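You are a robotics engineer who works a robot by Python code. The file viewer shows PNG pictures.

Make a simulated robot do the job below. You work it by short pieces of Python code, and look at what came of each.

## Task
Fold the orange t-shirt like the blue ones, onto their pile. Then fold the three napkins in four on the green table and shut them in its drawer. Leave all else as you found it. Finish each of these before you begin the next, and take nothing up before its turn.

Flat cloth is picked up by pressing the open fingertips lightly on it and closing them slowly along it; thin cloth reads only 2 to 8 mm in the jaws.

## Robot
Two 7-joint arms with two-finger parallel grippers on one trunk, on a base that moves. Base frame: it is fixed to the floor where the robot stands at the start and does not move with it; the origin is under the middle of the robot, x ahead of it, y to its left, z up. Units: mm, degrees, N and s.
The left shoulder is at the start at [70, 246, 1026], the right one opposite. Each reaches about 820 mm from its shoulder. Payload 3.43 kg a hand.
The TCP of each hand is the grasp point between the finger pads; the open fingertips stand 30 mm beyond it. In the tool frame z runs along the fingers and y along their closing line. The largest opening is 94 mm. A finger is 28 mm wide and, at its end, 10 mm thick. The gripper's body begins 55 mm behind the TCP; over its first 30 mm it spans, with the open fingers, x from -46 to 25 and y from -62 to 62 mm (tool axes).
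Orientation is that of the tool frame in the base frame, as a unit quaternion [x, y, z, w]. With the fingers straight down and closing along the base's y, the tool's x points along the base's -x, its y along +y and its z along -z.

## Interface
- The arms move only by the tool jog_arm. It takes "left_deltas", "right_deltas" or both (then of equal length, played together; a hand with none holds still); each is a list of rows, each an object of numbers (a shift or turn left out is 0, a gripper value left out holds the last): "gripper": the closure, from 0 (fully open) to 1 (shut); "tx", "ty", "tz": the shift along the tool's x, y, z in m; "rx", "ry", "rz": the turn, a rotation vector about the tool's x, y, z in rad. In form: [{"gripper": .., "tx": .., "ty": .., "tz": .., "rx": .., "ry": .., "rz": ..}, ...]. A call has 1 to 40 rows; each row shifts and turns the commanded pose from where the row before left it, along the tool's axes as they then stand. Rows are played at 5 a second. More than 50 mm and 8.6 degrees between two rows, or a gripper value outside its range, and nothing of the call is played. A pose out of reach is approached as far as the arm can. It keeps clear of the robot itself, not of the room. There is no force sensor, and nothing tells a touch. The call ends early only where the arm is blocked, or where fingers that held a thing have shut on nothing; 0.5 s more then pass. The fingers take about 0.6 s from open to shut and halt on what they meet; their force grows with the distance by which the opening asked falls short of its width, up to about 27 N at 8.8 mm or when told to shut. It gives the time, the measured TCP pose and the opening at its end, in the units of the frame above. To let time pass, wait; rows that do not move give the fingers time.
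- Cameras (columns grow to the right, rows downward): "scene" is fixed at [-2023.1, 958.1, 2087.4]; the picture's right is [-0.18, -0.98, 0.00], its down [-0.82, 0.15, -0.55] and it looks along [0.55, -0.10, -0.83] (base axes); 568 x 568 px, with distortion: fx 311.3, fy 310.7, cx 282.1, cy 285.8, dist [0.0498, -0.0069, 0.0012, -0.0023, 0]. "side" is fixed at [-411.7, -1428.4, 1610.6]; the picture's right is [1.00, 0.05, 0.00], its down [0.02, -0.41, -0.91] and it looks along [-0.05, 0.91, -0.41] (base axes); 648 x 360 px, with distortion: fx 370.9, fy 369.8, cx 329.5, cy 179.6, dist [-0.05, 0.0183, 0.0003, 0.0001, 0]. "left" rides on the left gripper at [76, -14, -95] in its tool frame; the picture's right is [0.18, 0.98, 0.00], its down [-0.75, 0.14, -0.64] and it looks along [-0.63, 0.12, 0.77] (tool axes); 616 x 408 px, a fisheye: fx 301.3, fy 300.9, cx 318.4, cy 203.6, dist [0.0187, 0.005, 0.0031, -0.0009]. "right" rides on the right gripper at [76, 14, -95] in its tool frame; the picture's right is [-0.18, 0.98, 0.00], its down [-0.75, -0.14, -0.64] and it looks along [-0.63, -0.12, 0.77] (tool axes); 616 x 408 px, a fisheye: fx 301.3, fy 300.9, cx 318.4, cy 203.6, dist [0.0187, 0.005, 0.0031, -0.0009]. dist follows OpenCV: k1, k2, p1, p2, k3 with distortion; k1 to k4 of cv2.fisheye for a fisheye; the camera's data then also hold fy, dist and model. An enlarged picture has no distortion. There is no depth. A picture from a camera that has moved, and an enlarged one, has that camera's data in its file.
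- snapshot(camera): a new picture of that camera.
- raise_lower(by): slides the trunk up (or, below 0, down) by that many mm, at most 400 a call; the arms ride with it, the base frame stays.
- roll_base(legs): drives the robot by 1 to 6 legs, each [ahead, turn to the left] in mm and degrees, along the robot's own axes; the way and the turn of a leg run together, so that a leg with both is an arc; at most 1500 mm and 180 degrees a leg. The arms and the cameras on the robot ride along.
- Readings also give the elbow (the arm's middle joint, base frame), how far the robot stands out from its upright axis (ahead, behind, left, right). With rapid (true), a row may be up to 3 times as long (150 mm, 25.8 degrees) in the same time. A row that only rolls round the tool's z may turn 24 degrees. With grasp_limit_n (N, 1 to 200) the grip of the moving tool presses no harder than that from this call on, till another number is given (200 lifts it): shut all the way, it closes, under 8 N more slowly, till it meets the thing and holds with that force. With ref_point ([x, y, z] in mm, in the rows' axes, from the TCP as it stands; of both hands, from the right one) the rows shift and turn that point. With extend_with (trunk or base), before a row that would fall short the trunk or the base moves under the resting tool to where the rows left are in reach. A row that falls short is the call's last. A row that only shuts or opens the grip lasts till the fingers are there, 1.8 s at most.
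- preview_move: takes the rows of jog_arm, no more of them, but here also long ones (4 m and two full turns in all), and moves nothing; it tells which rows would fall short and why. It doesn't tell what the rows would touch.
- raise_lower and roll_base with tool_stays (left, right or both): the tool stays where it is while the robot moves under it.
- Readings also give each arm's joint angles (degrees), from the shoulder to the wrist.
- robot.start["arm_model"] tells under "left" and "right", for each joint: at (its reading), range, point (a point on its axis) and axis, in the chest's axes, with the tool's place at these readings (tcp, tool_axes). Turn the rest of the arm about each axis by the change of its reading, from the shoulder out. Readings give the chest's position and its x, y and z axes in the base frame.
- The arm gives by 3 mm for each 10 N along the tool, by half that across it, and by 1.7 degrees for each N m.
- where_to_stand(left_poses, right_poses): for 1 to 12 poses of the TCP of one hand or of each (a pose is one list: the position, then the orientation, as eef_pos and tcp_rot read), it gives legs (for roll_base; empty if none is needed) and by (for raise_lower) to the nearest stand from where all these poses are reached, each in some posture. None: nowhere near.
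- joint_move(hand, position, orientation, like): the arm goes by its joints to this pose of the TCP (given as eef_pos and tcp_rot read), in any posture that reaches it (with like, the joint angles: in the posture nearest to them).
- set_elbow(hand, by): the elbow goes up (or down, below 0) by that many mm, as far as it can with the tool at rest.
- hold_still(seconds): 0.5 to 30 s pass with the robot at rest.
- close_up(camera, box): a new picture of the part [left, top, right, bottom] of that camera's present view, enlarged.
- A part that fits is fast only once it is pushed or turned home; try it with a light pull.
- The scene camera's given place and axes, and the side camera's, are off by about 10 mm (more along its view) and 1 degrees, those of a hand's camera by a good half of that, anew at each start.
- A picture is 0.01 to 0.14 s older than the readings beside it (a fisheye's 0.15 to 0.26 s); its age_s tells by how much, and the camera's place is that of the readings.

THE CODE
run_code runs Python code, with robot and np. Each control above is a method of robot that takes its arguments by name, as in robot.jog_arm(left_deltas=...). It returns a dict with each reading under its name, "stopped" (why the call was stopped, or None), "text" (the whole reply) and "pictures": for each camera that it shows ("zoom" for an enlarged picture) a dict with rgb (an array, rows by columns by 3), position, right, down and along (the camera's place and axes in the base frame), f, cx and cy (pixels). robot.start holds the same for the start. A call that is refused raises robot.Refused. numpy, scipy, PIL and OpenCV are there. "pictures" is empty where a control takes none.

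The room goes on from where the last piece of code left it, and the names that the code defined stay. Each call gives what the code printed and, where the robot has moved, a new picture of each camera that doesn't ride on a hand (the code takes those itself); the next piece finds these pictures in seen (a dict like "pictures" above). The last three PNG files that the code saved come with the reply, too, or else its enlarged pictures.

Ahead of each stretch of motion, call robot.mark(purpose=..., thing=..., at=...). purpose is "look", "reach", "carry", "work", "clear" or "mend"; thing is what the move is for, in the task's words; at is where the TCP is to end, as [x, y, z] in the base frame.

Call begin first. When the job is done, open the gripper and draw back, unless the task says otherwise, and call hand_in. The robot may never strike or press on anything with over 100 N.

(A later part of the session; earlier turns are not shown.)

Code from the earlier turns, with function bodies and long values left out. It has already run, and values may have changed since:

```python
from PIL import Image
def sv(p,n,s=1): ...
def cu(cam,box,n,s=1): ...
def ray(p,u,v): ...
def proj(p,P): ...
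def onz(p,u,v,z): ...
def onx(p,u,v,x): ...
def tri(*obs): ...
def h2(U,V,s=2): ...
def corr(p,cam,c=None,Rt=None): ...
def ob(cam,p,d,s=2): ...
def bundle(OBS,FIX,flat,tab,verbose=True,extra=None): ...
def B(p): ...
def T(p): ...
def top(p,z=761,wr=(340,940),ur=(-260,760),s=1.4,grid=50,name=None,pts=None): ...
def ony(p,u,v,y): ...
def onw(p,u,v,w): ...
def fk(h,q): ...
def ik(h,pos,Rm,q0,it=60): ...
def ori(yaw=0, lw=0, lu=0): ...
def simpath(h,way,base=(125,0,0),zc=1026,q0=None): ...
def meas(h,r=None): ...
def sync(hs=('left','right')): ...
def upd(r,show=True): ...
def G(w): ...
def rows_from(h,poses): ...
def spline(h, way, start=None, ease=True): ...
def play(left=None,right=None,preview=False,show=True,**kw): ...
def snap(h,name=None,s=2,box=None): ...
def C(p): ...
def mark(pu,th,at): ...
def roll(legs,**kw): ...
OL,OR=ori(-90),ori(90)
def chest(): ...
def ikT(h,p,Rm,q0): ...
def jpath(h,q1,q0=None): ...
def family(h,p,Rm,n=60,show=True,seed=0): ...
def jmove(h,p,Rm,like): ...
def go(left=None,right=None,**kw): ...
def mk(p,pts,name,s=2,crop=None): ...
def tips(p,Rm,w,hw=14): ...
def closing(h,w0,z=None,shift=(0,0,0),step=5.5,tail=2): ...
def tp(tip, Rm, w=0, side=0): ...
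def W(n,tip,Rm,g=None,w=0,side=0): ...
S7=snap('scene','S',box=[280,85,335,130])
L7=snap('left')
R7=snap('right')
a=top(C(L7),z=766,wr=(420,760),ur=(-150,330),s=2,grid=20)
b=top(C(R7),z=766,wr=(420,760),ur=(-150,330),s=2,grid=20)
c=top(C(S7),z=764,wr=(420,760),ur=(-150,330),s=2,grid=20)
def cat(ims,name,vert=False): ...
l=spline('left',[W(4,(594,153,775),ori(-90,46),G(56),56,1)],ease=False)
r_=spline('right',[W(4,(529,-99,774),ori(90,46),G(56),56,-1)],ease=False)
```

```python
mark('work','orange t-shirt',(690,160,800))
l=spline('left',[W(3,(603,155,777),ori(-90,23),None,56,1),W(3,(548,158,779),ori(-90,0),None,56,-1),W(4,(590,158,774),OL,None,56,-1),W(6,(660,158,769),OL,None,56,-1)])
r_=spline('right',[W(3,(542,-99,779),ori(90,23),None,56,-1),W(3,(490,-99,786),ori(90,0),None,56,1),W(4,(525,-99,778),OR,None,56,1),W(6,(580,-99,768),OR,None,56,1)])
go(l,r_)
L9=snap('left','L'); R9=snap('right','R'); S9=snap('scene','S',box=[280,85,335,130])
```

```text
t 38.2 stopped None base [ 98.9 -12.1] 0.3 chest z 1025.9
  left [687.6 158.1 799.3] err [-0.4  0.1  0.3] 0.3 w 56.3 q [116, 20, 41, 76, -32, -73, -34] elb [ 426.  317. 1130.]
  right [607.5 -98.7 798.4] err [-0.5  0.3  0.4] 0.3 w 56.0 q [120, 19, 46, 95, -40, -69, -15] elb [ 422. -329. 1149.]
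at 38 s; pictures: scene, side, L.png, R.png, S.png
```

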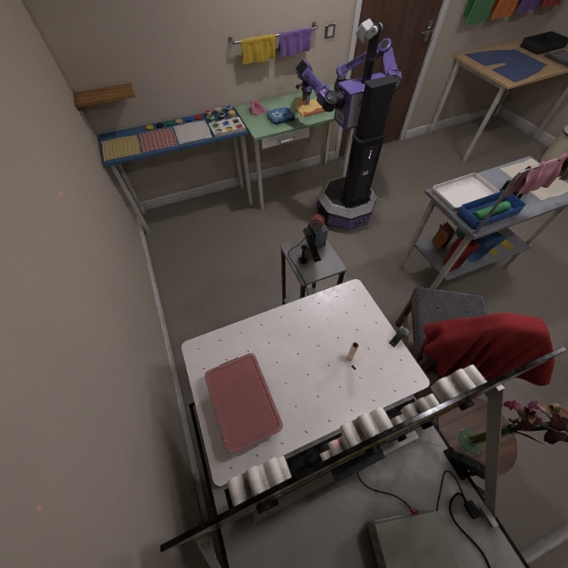

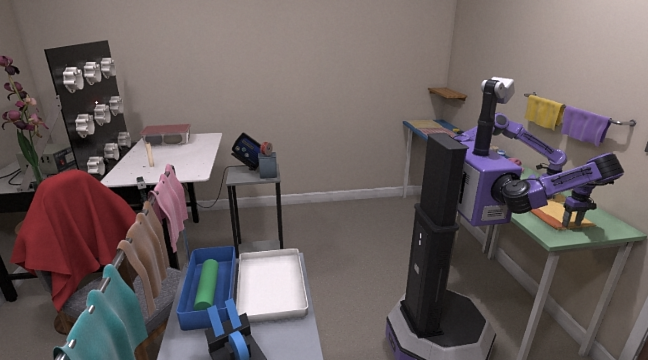

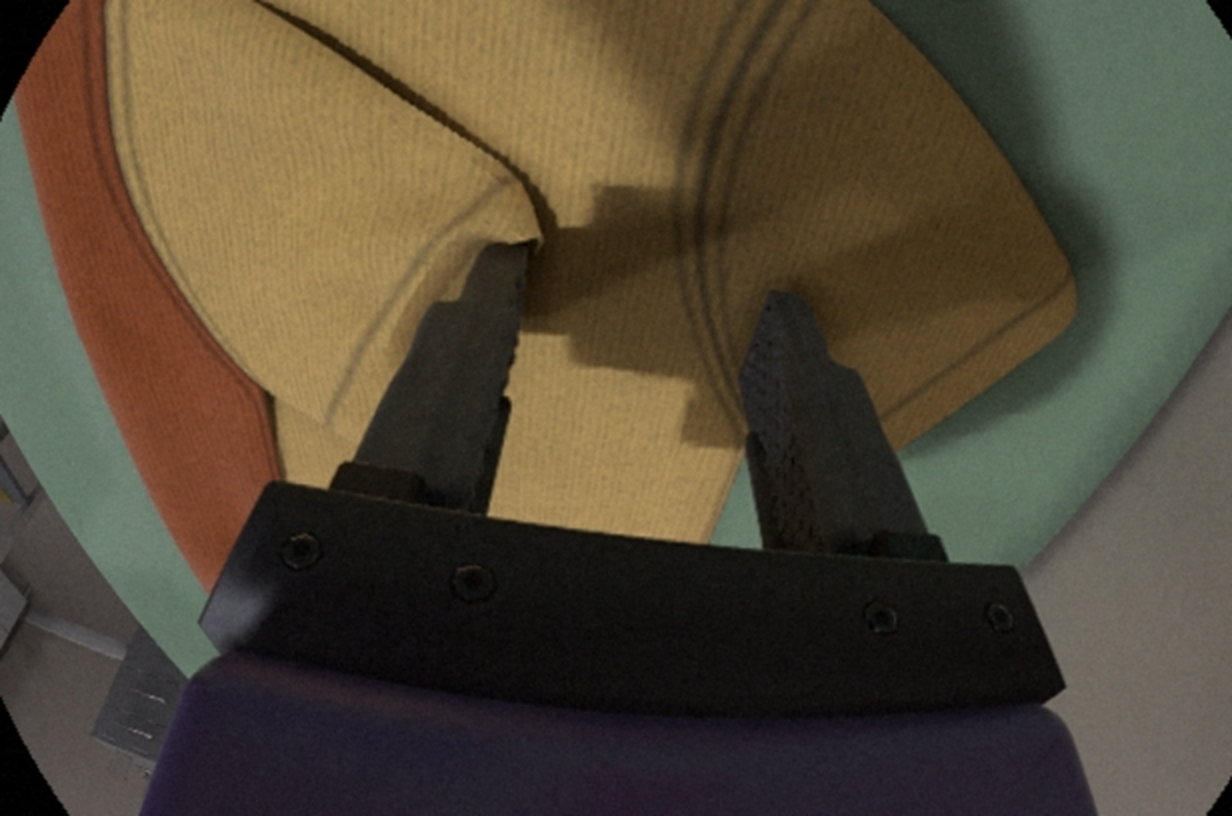

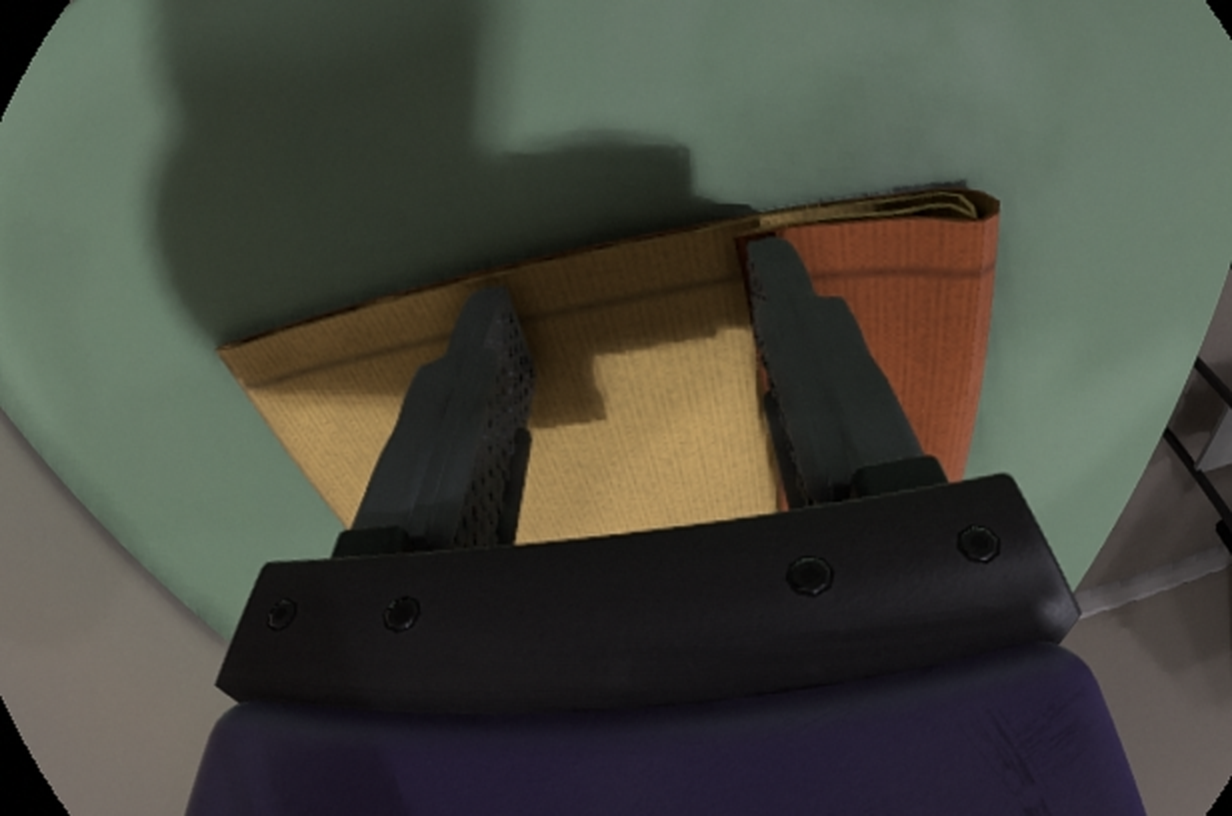

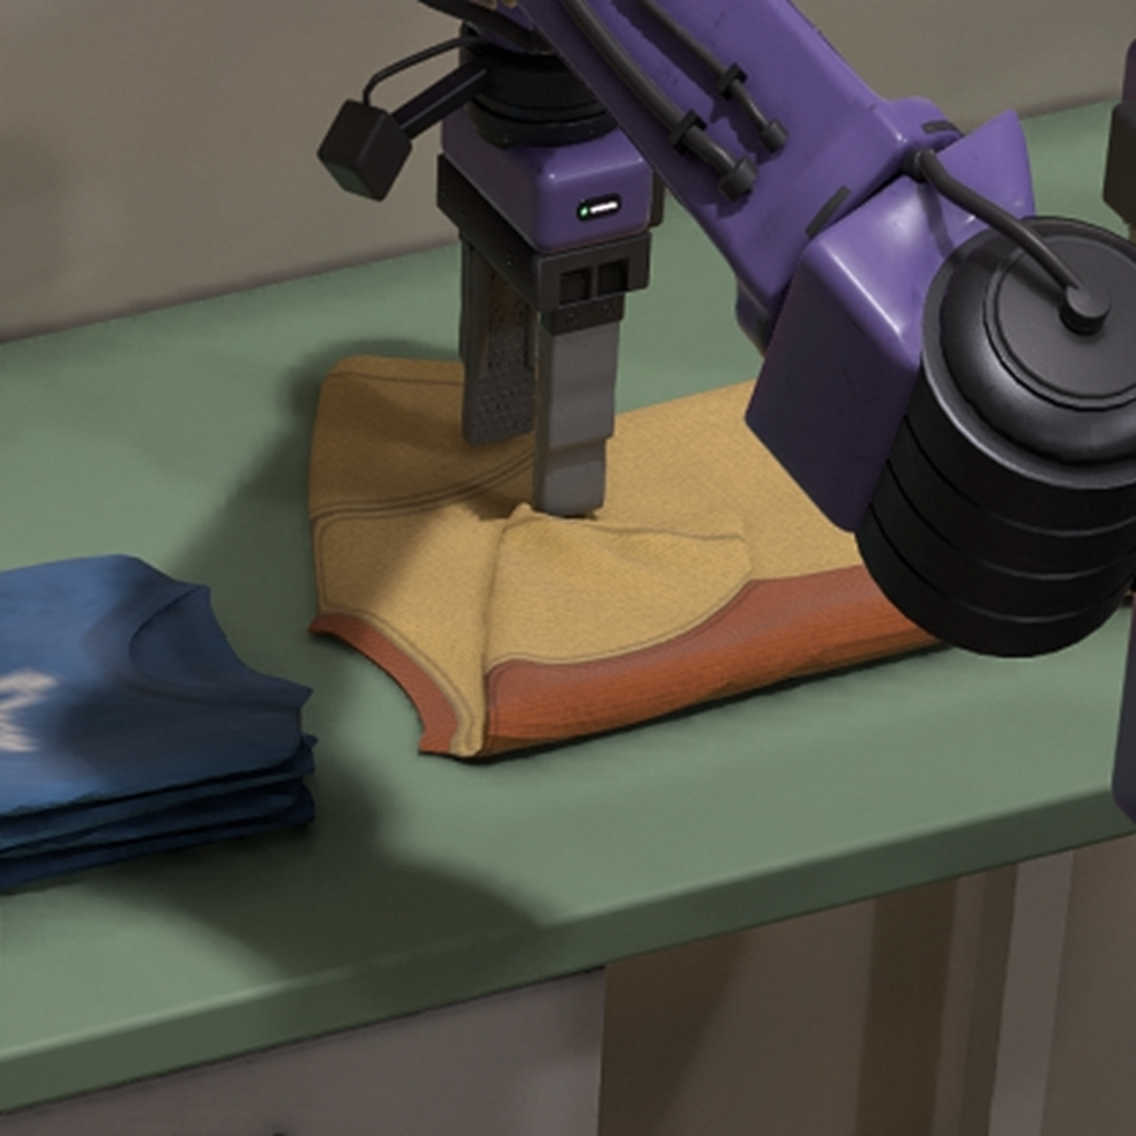

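```python
def at(p,U,V,z=762,s=2): return T(onz(C(p),*h2(U,V,s),z))
print('hem fold',at(R9,998,205,768),'flap corner',at(R9,735,238,767),'far corner',at(R9,219,348,762))
print('far sleeve tip',at(L9,1077,318,763),'cuff',at(L9,905,447,763),'near sleeve tip',at(L9,541,241,770),'fold',at(L9,60,280,768),at(L9,200,570,768),'armpit',at(L9,272,395,769))
kw=dict(wr=(440,860),ur=(-160,330),s=2,grid=20)
a=top(C(L9),z=765,**kw); b=top(C(R9),z=765,**kw); cat([a,b],'t'); top(C(S9),z=763,name='tS',**kw)
```

```text
hem fold [ 515.2 -115.1  768. ] flap corner [ 581.8 -113.5  767. ] far corner [ 736.3 -111.8  762. ]
far sleeve tip [815.3 184.6 763. ] cuff [780.8 125.6 763. ] near sleeve tip [662.2 174.2 770. ] fold [504.4 145.3 768. ] [511.2  -7.8 768. ] armpit [584.3 113.5 769. ]
at 38 s; pictures: t.png, tS.png
```

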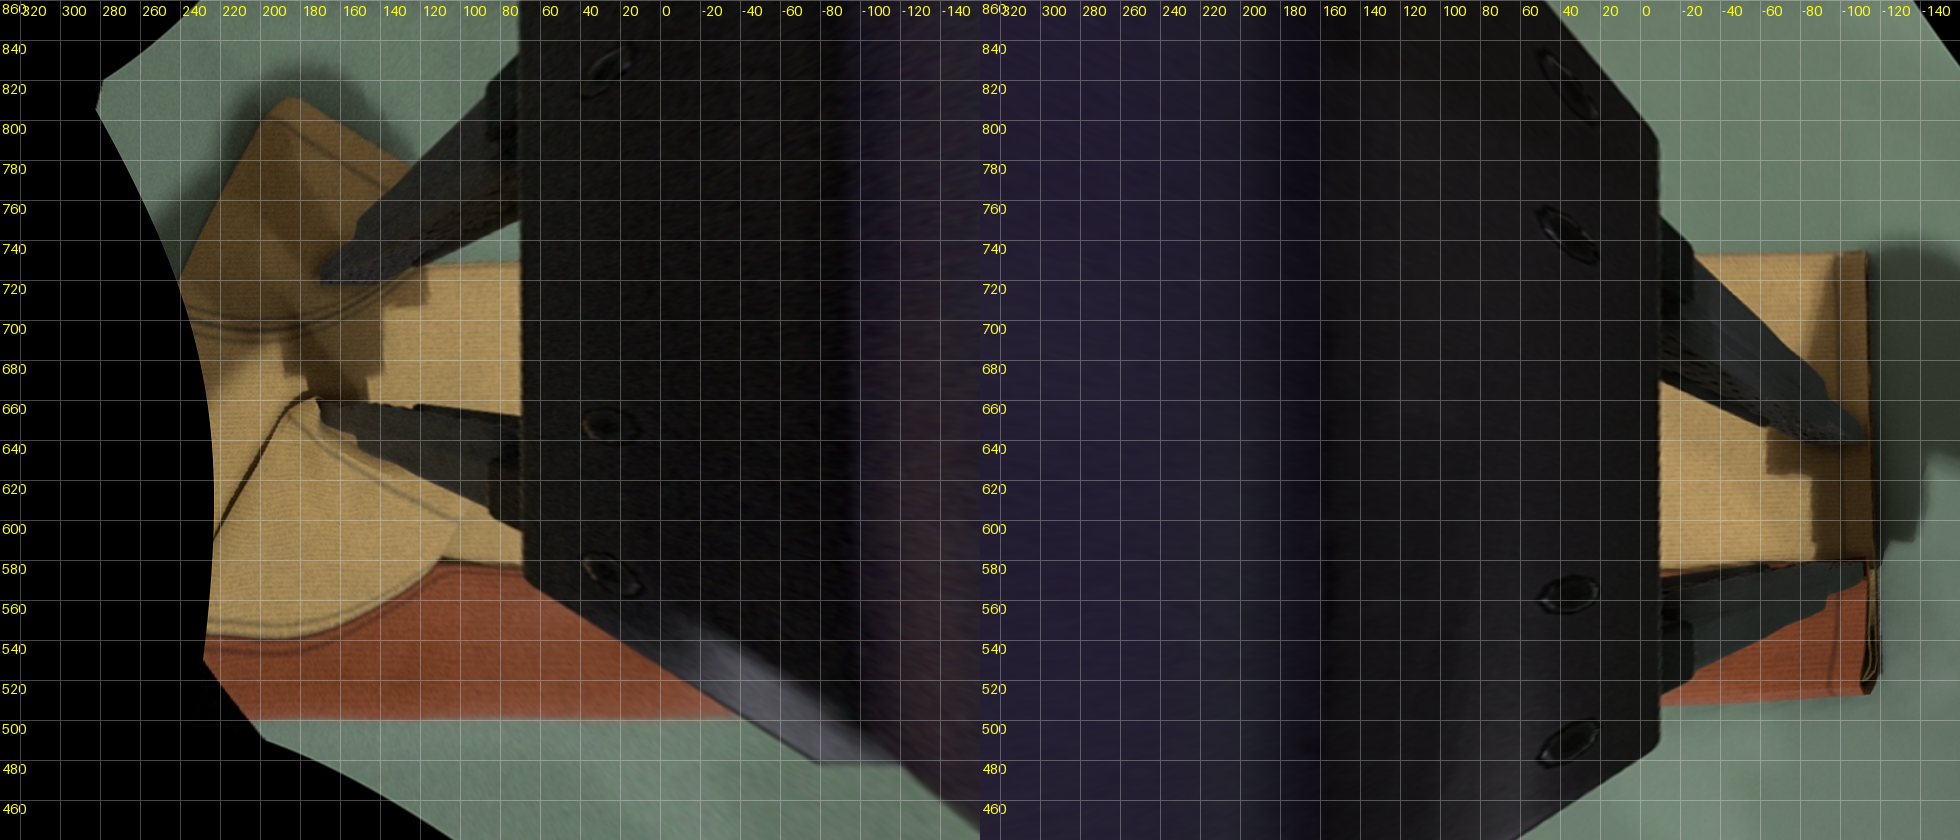

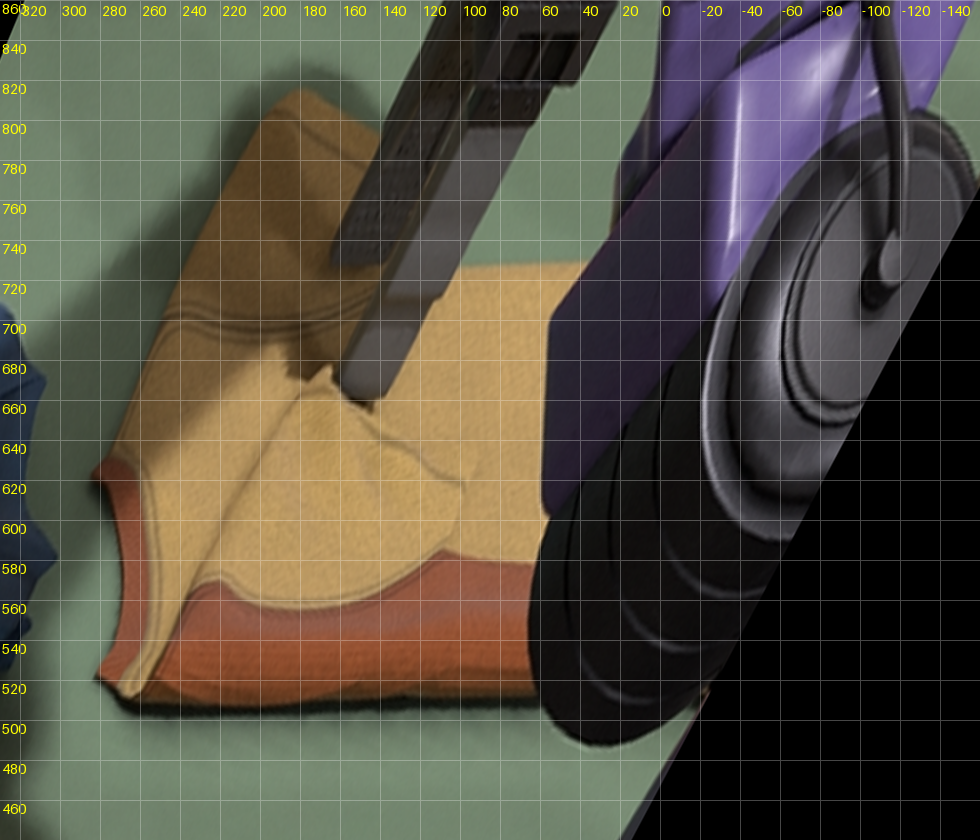

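```python
mark('reach','orange t-shirt',(770,155,790))
go(spline('left',[(2,(700,157,812),None,None),(4,(768,155,806),None,G(44)),(3,(770,155,790.3),None,None)]),
   spline('right',[(2,(622,-98,810),None,None),(4,(707,-96,806),None,G(42)),(3,(709,-96,790.3),None,None)]))
L10=snap('left','L',box=[200,40,460,240]); R10=snap('right','R',box=[200,40,460,240])
```

```text
t 40.5 stopped None base [ 98.9 -12.1] 0.3 chest z 1026.8
  left [769.2 154.8 793.1] err [-0.8 -0.2  2.8] 0.2 w 44.2 q [100, 6, 44, 37, -21, -88, -44] elb [ 456.  247. 1057.]
  right [708.4 -95.6 792.5] err [-0.6  0.4  2.2] 0.2 w 41.9 q [107, 9, 49, 62, -32, -80, -28] elb [ 451. -279. 1094.]
at 40 s; pictures: scene, side, L.png, R.png
```

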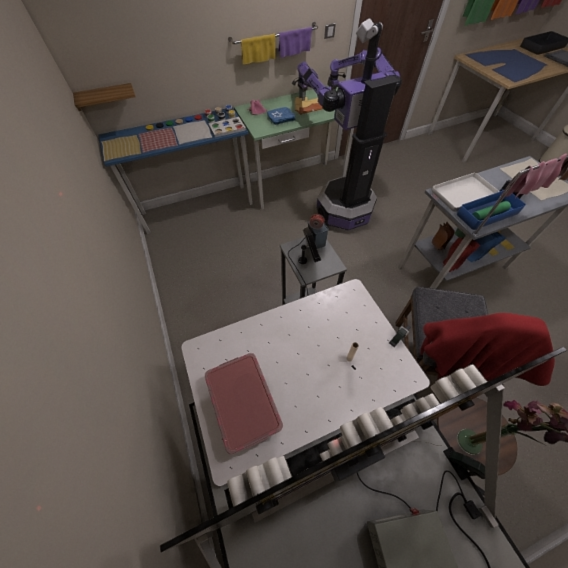

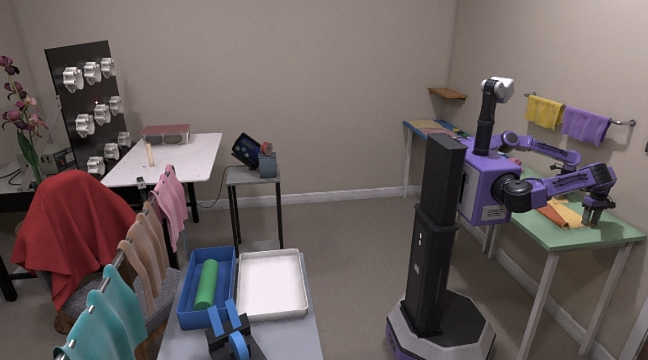

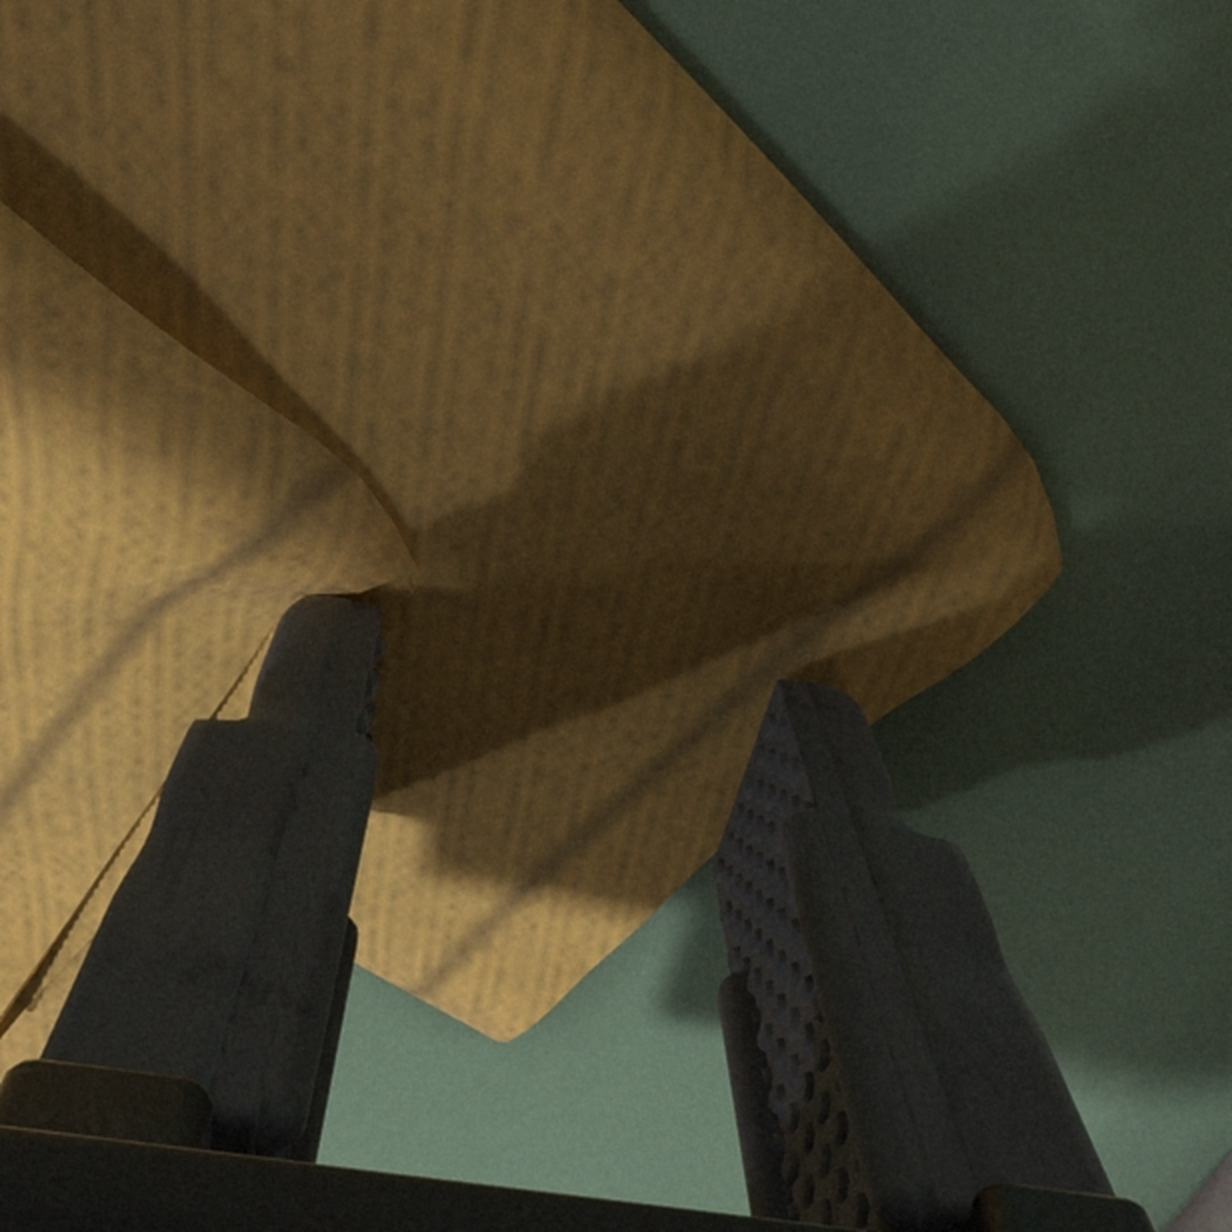

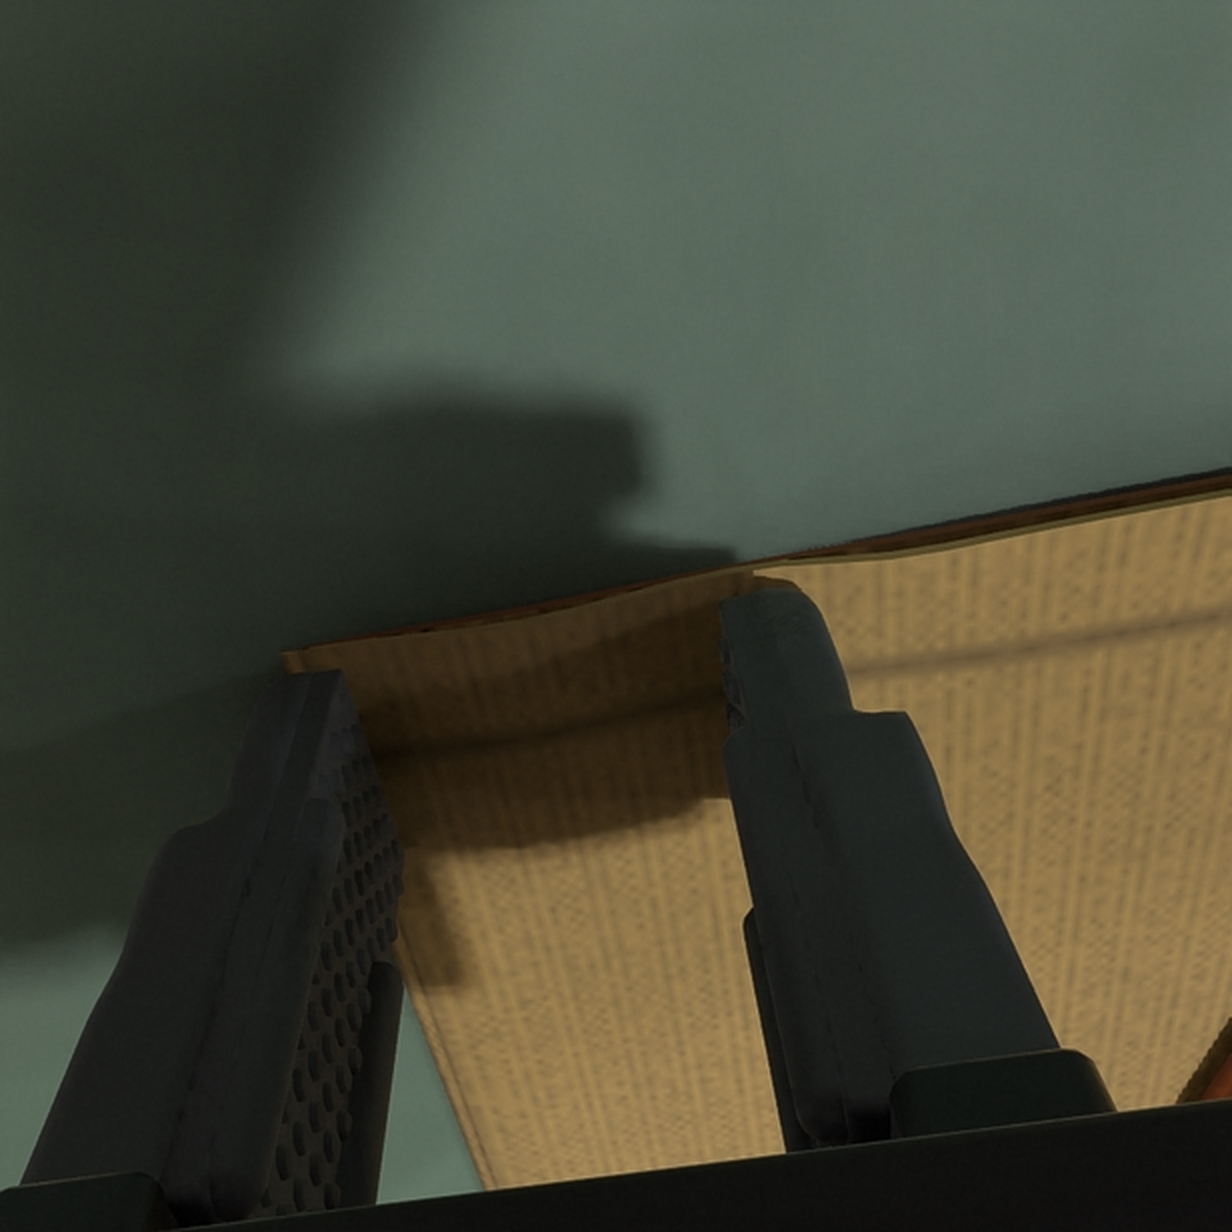

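```python
L10=snap('left','L'); S10=snap('scene','S',box=[280,85,335,130]); D10=snap('side','D',box=[520,175,648,250])
```

```text
at 40 s; pictures: L.png, S.png, D.png
```

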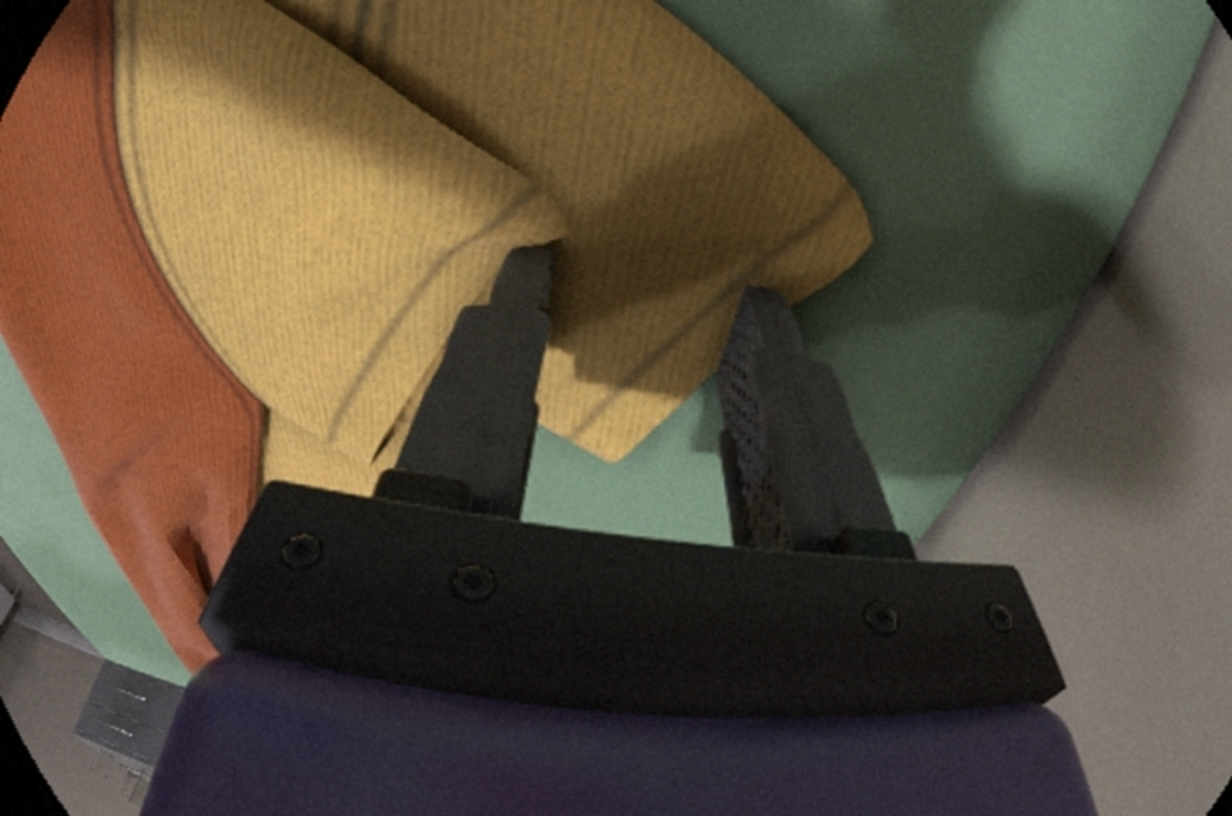

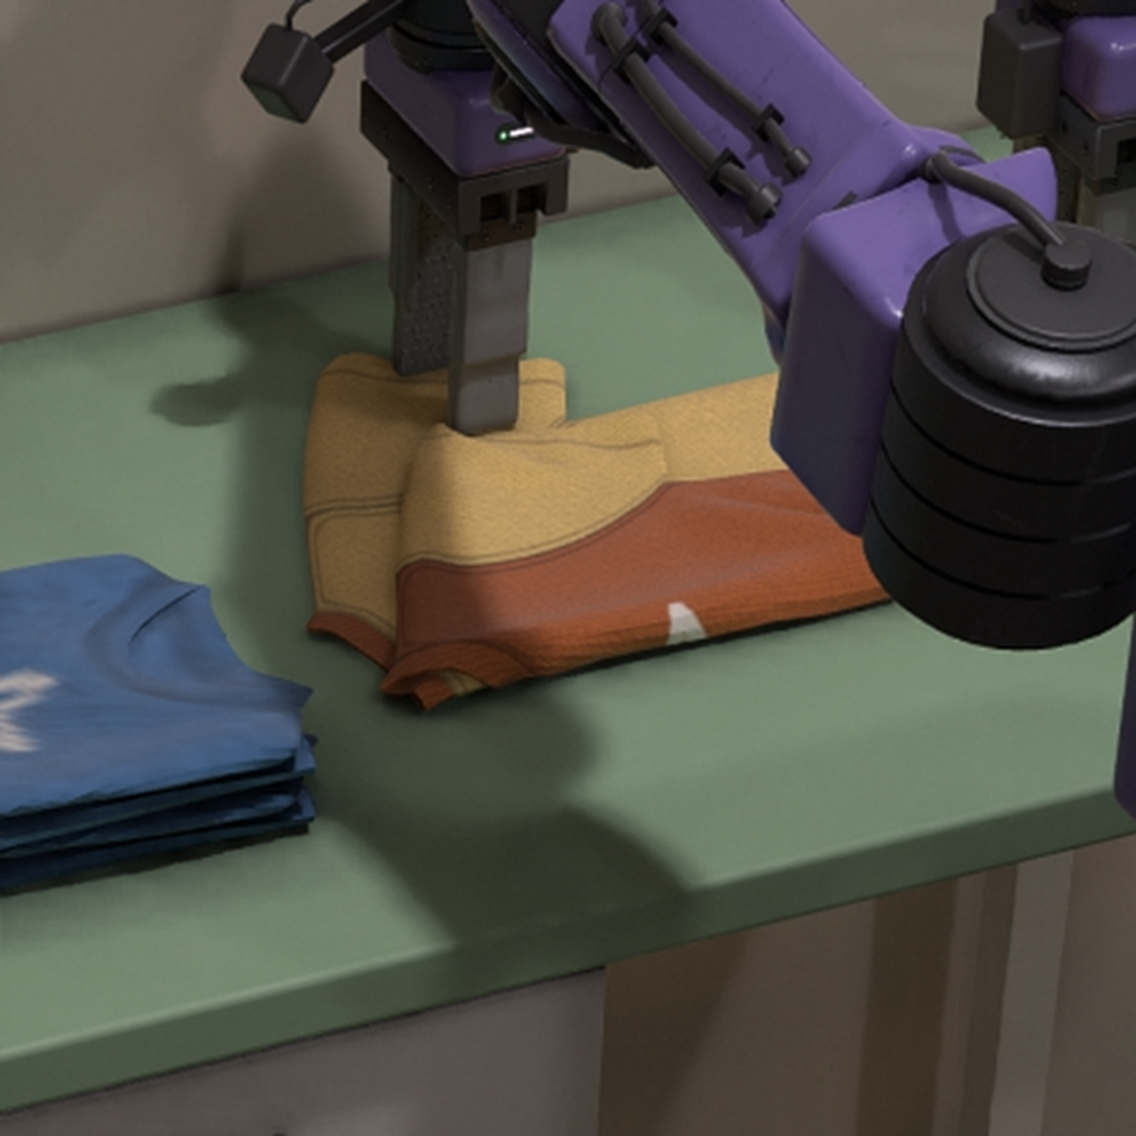

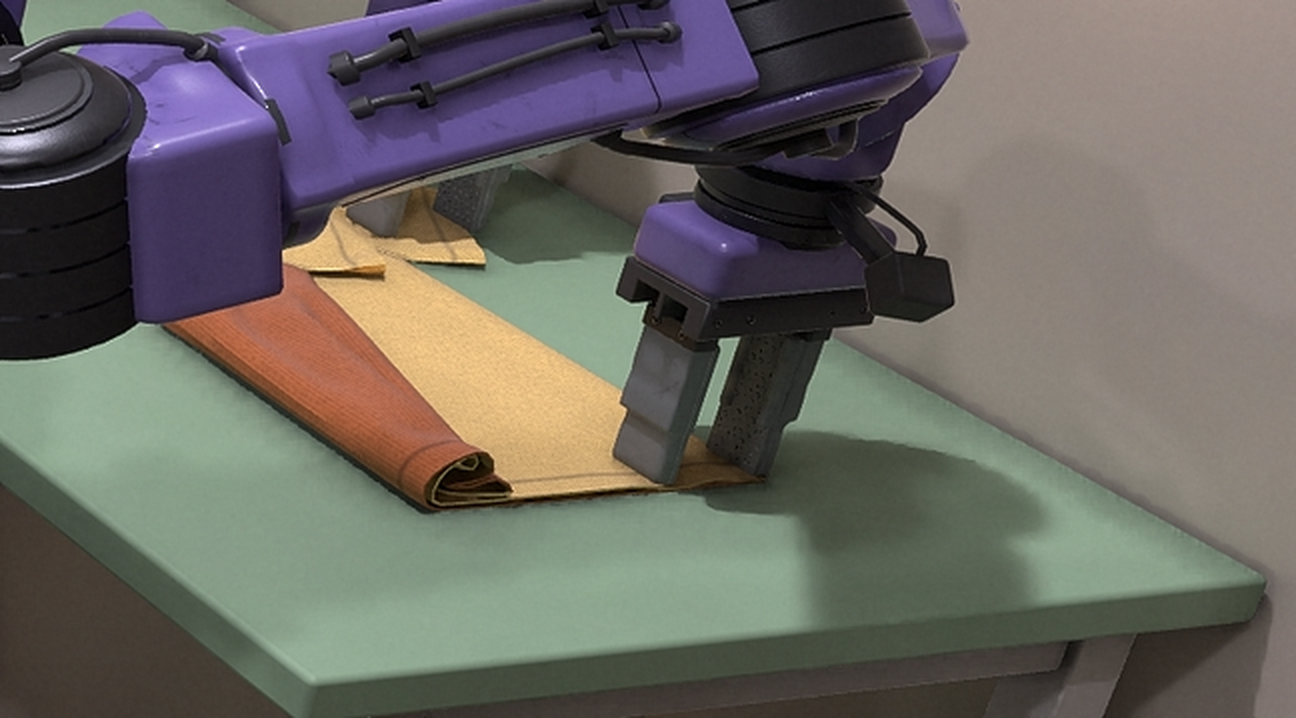

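```python
mark('mend','orange t-shirt',(762,150,835))
go(spline('left',[(3,(766,151,815),None,None),(2,(762,150,835),None,None)]))
L11=snap('left','L'); S11=snap('scene','S',box=[280,85,335,130])
```

```text
t 42.0 stopped None base [ 99.  -12.1] 0.3 chest z 1026.6
  left [761.7 150.4 835.9] err [-0.3  0.4  0.9] 0.2 w 44.2 q [107, 8, 44, 44, -19, -90, -41] elb [ 450.  256. 1089.]
  right [708.5 -95.5 792.5] err [-0.5  0.5  2.2] 0.0 w 41.9 q [107, 9, 49, 62, -32, -80, -28] elb [ 451. -279. 1094.]
at 42 s; pictures: scene, side, L.png, S.png
```

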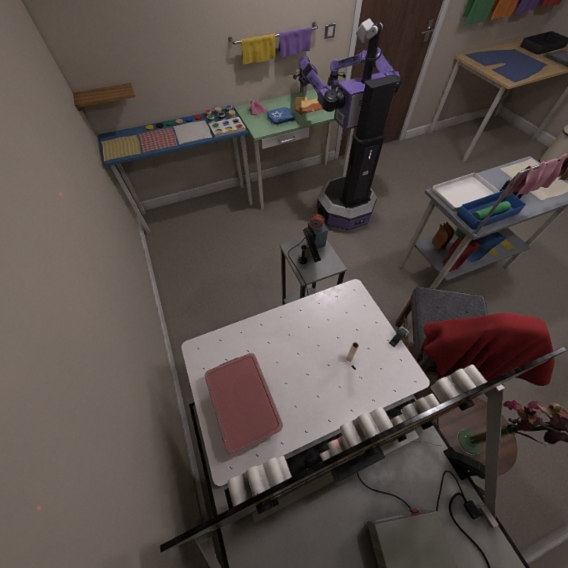

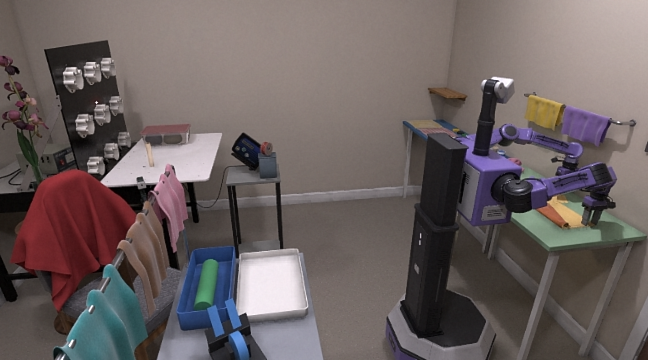

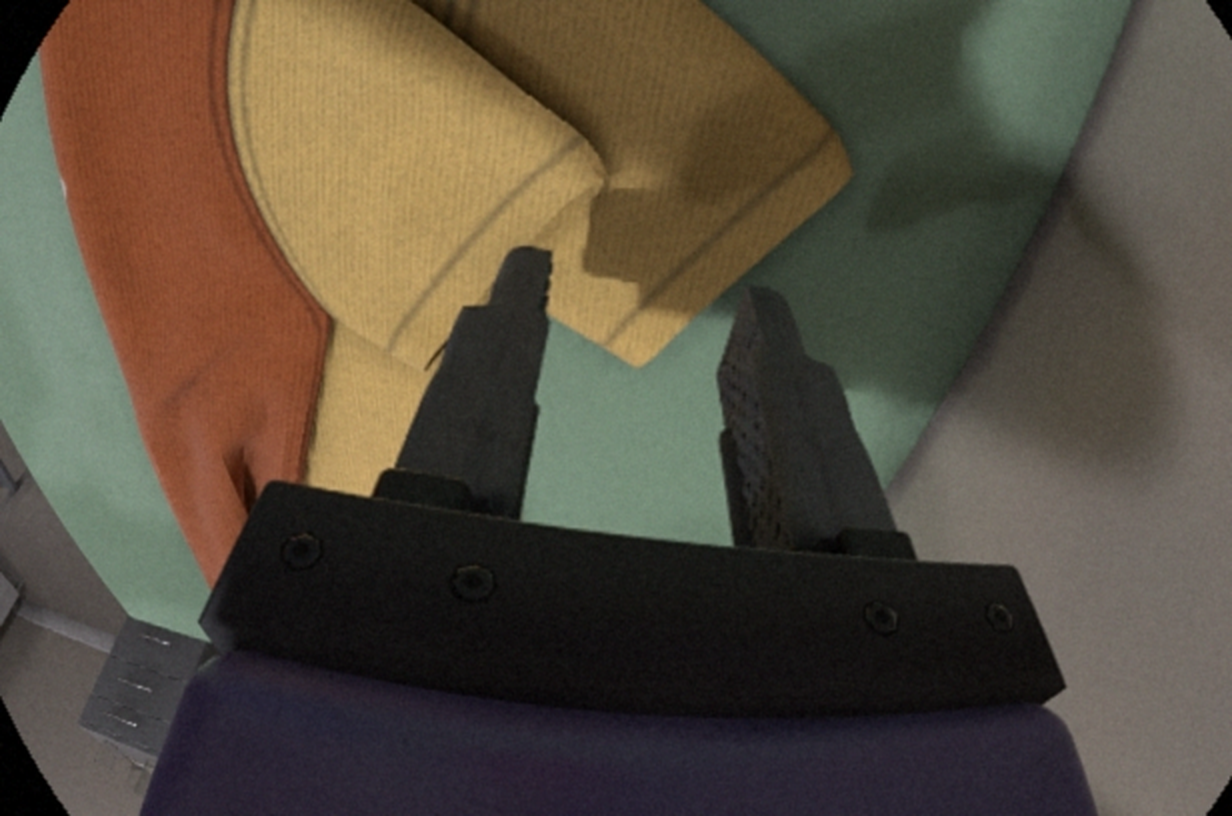

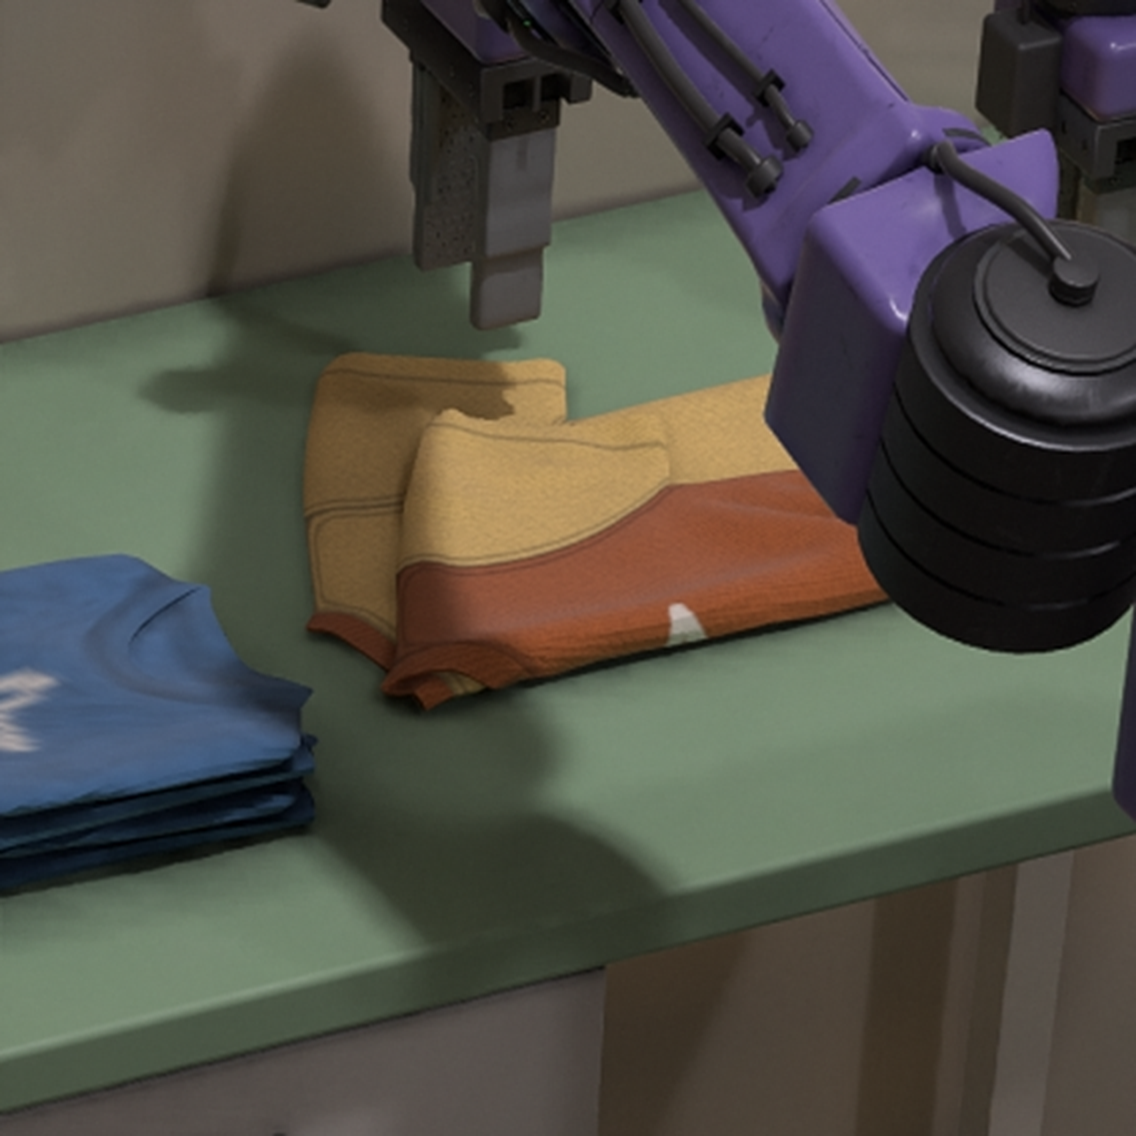

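```python
print('tip',at(L11,607,180,769),'cuff mid',at(L11,535,238,768),'low',at(L11,428,370,768),'armpit',at(L11,332,318,769),'fold',at(L11,66,200,768))
print(tri((C(L11),*h2(607,180)),(C(S11),*h2(452,410))),T(tri((C(L11),*h2(607,180)),(C(S11),*h2(452,410)))[0]))
print('far tip',at(L11,853,174,763),'far low',at(L11,640,366,763))
mark('mend','orange t-shirt',(727,160,795))
go(spline('left',[(3,(730,159,815),None,None),(3,(727,160,795.5),None,None)]))
L12=snap('left','L',box=[200,40,460,240])
```

```text
tip [748.5 170.9 769. ] cuff mid [730.7 149.4 768. ] low [698.1  94.6 768. ] armpit [663.9 111.4 769. ] fold [547.5 148.7 768. ]
(array([693.1, 326.7, 767.9]), [2.9, 2.9]) [747.7 167.6 767.9]
far tip [818.1 187.2 763. ] far low [770.5 106.3 763. ]
t 43.9 stopped None base [ 99.  -12.1] 0.3 chest z 1026.0
  left [726.7 159.9 795.8] err [-0.3 -0.1  0.3] 0.2 w 44.2 q [110, 15, 43, 62, -28, -79, -38] elb [ 441.  293. 1102.]
  right [708.5 -95.6 792.5] err [-0.5  0.4  2.2] 0.0 w 41.9 q [107, 9, 49, 62, -32, -80, -27] elb [ 451. -279. 1094.]
at 44 s; pictures: scene, side, L.png
```

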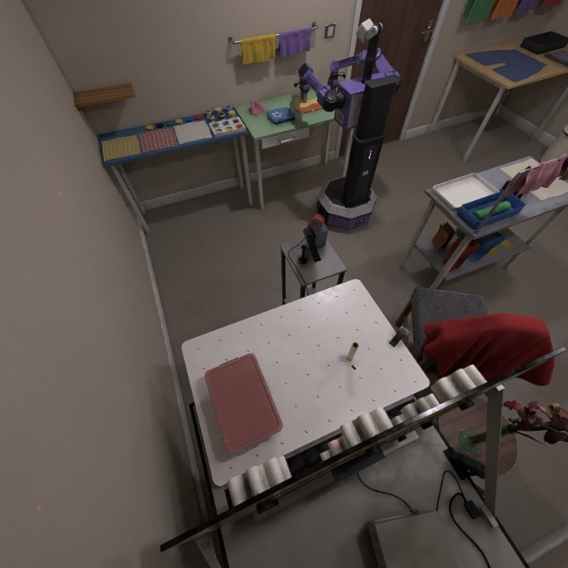

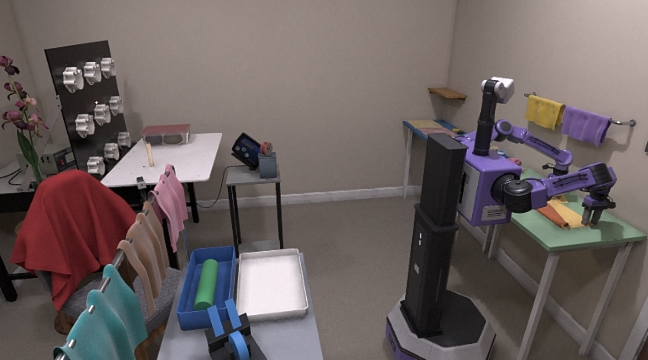

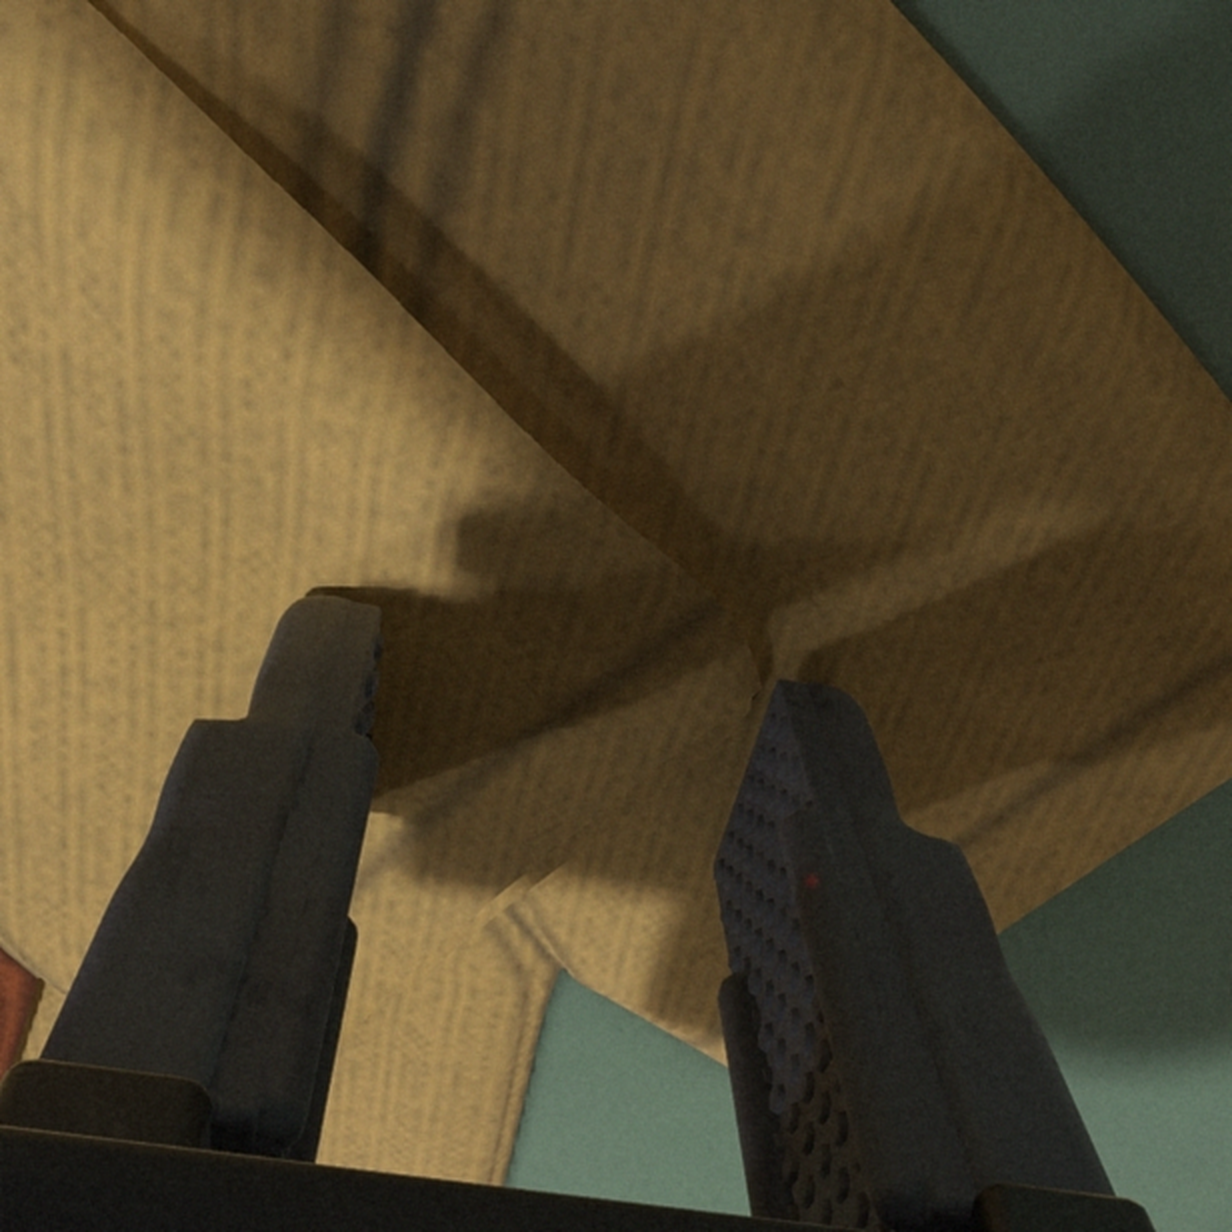

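```python
mark('mend','orange t-shirt',(700,160,825))
c=closing('left',44,794.3,shift=(-18,0,0),tail=2)
c+=spline('left',[(4,(698,160,825),None,None)],start=c[-1])
play(c)
L13=snap('left','L',box=[200,40,460,240]); S13=snap('scene','S',box=[280,85,335,130])
```

```text
t 47.3 stopped None base [ 99.  -12.1] 0.3 chest z 1026.0
  left [697.8 159.8 825.4] err [-0.2 -0.2  0.4] 0.1 w 3.5 q [118, 19, 41, 73, -28, -77, -35] elb [ 424.  312. 1137.]
  right [708.5 -95.5 792.5] err [-0.5  0.5  2.2] 0.0 w 41.9 q [107, 9, 49, 62, -32, -80, -27] elb [ 451. -279. 1094.]
at 47 s; pictures: scene, side, L.png, S.png
```

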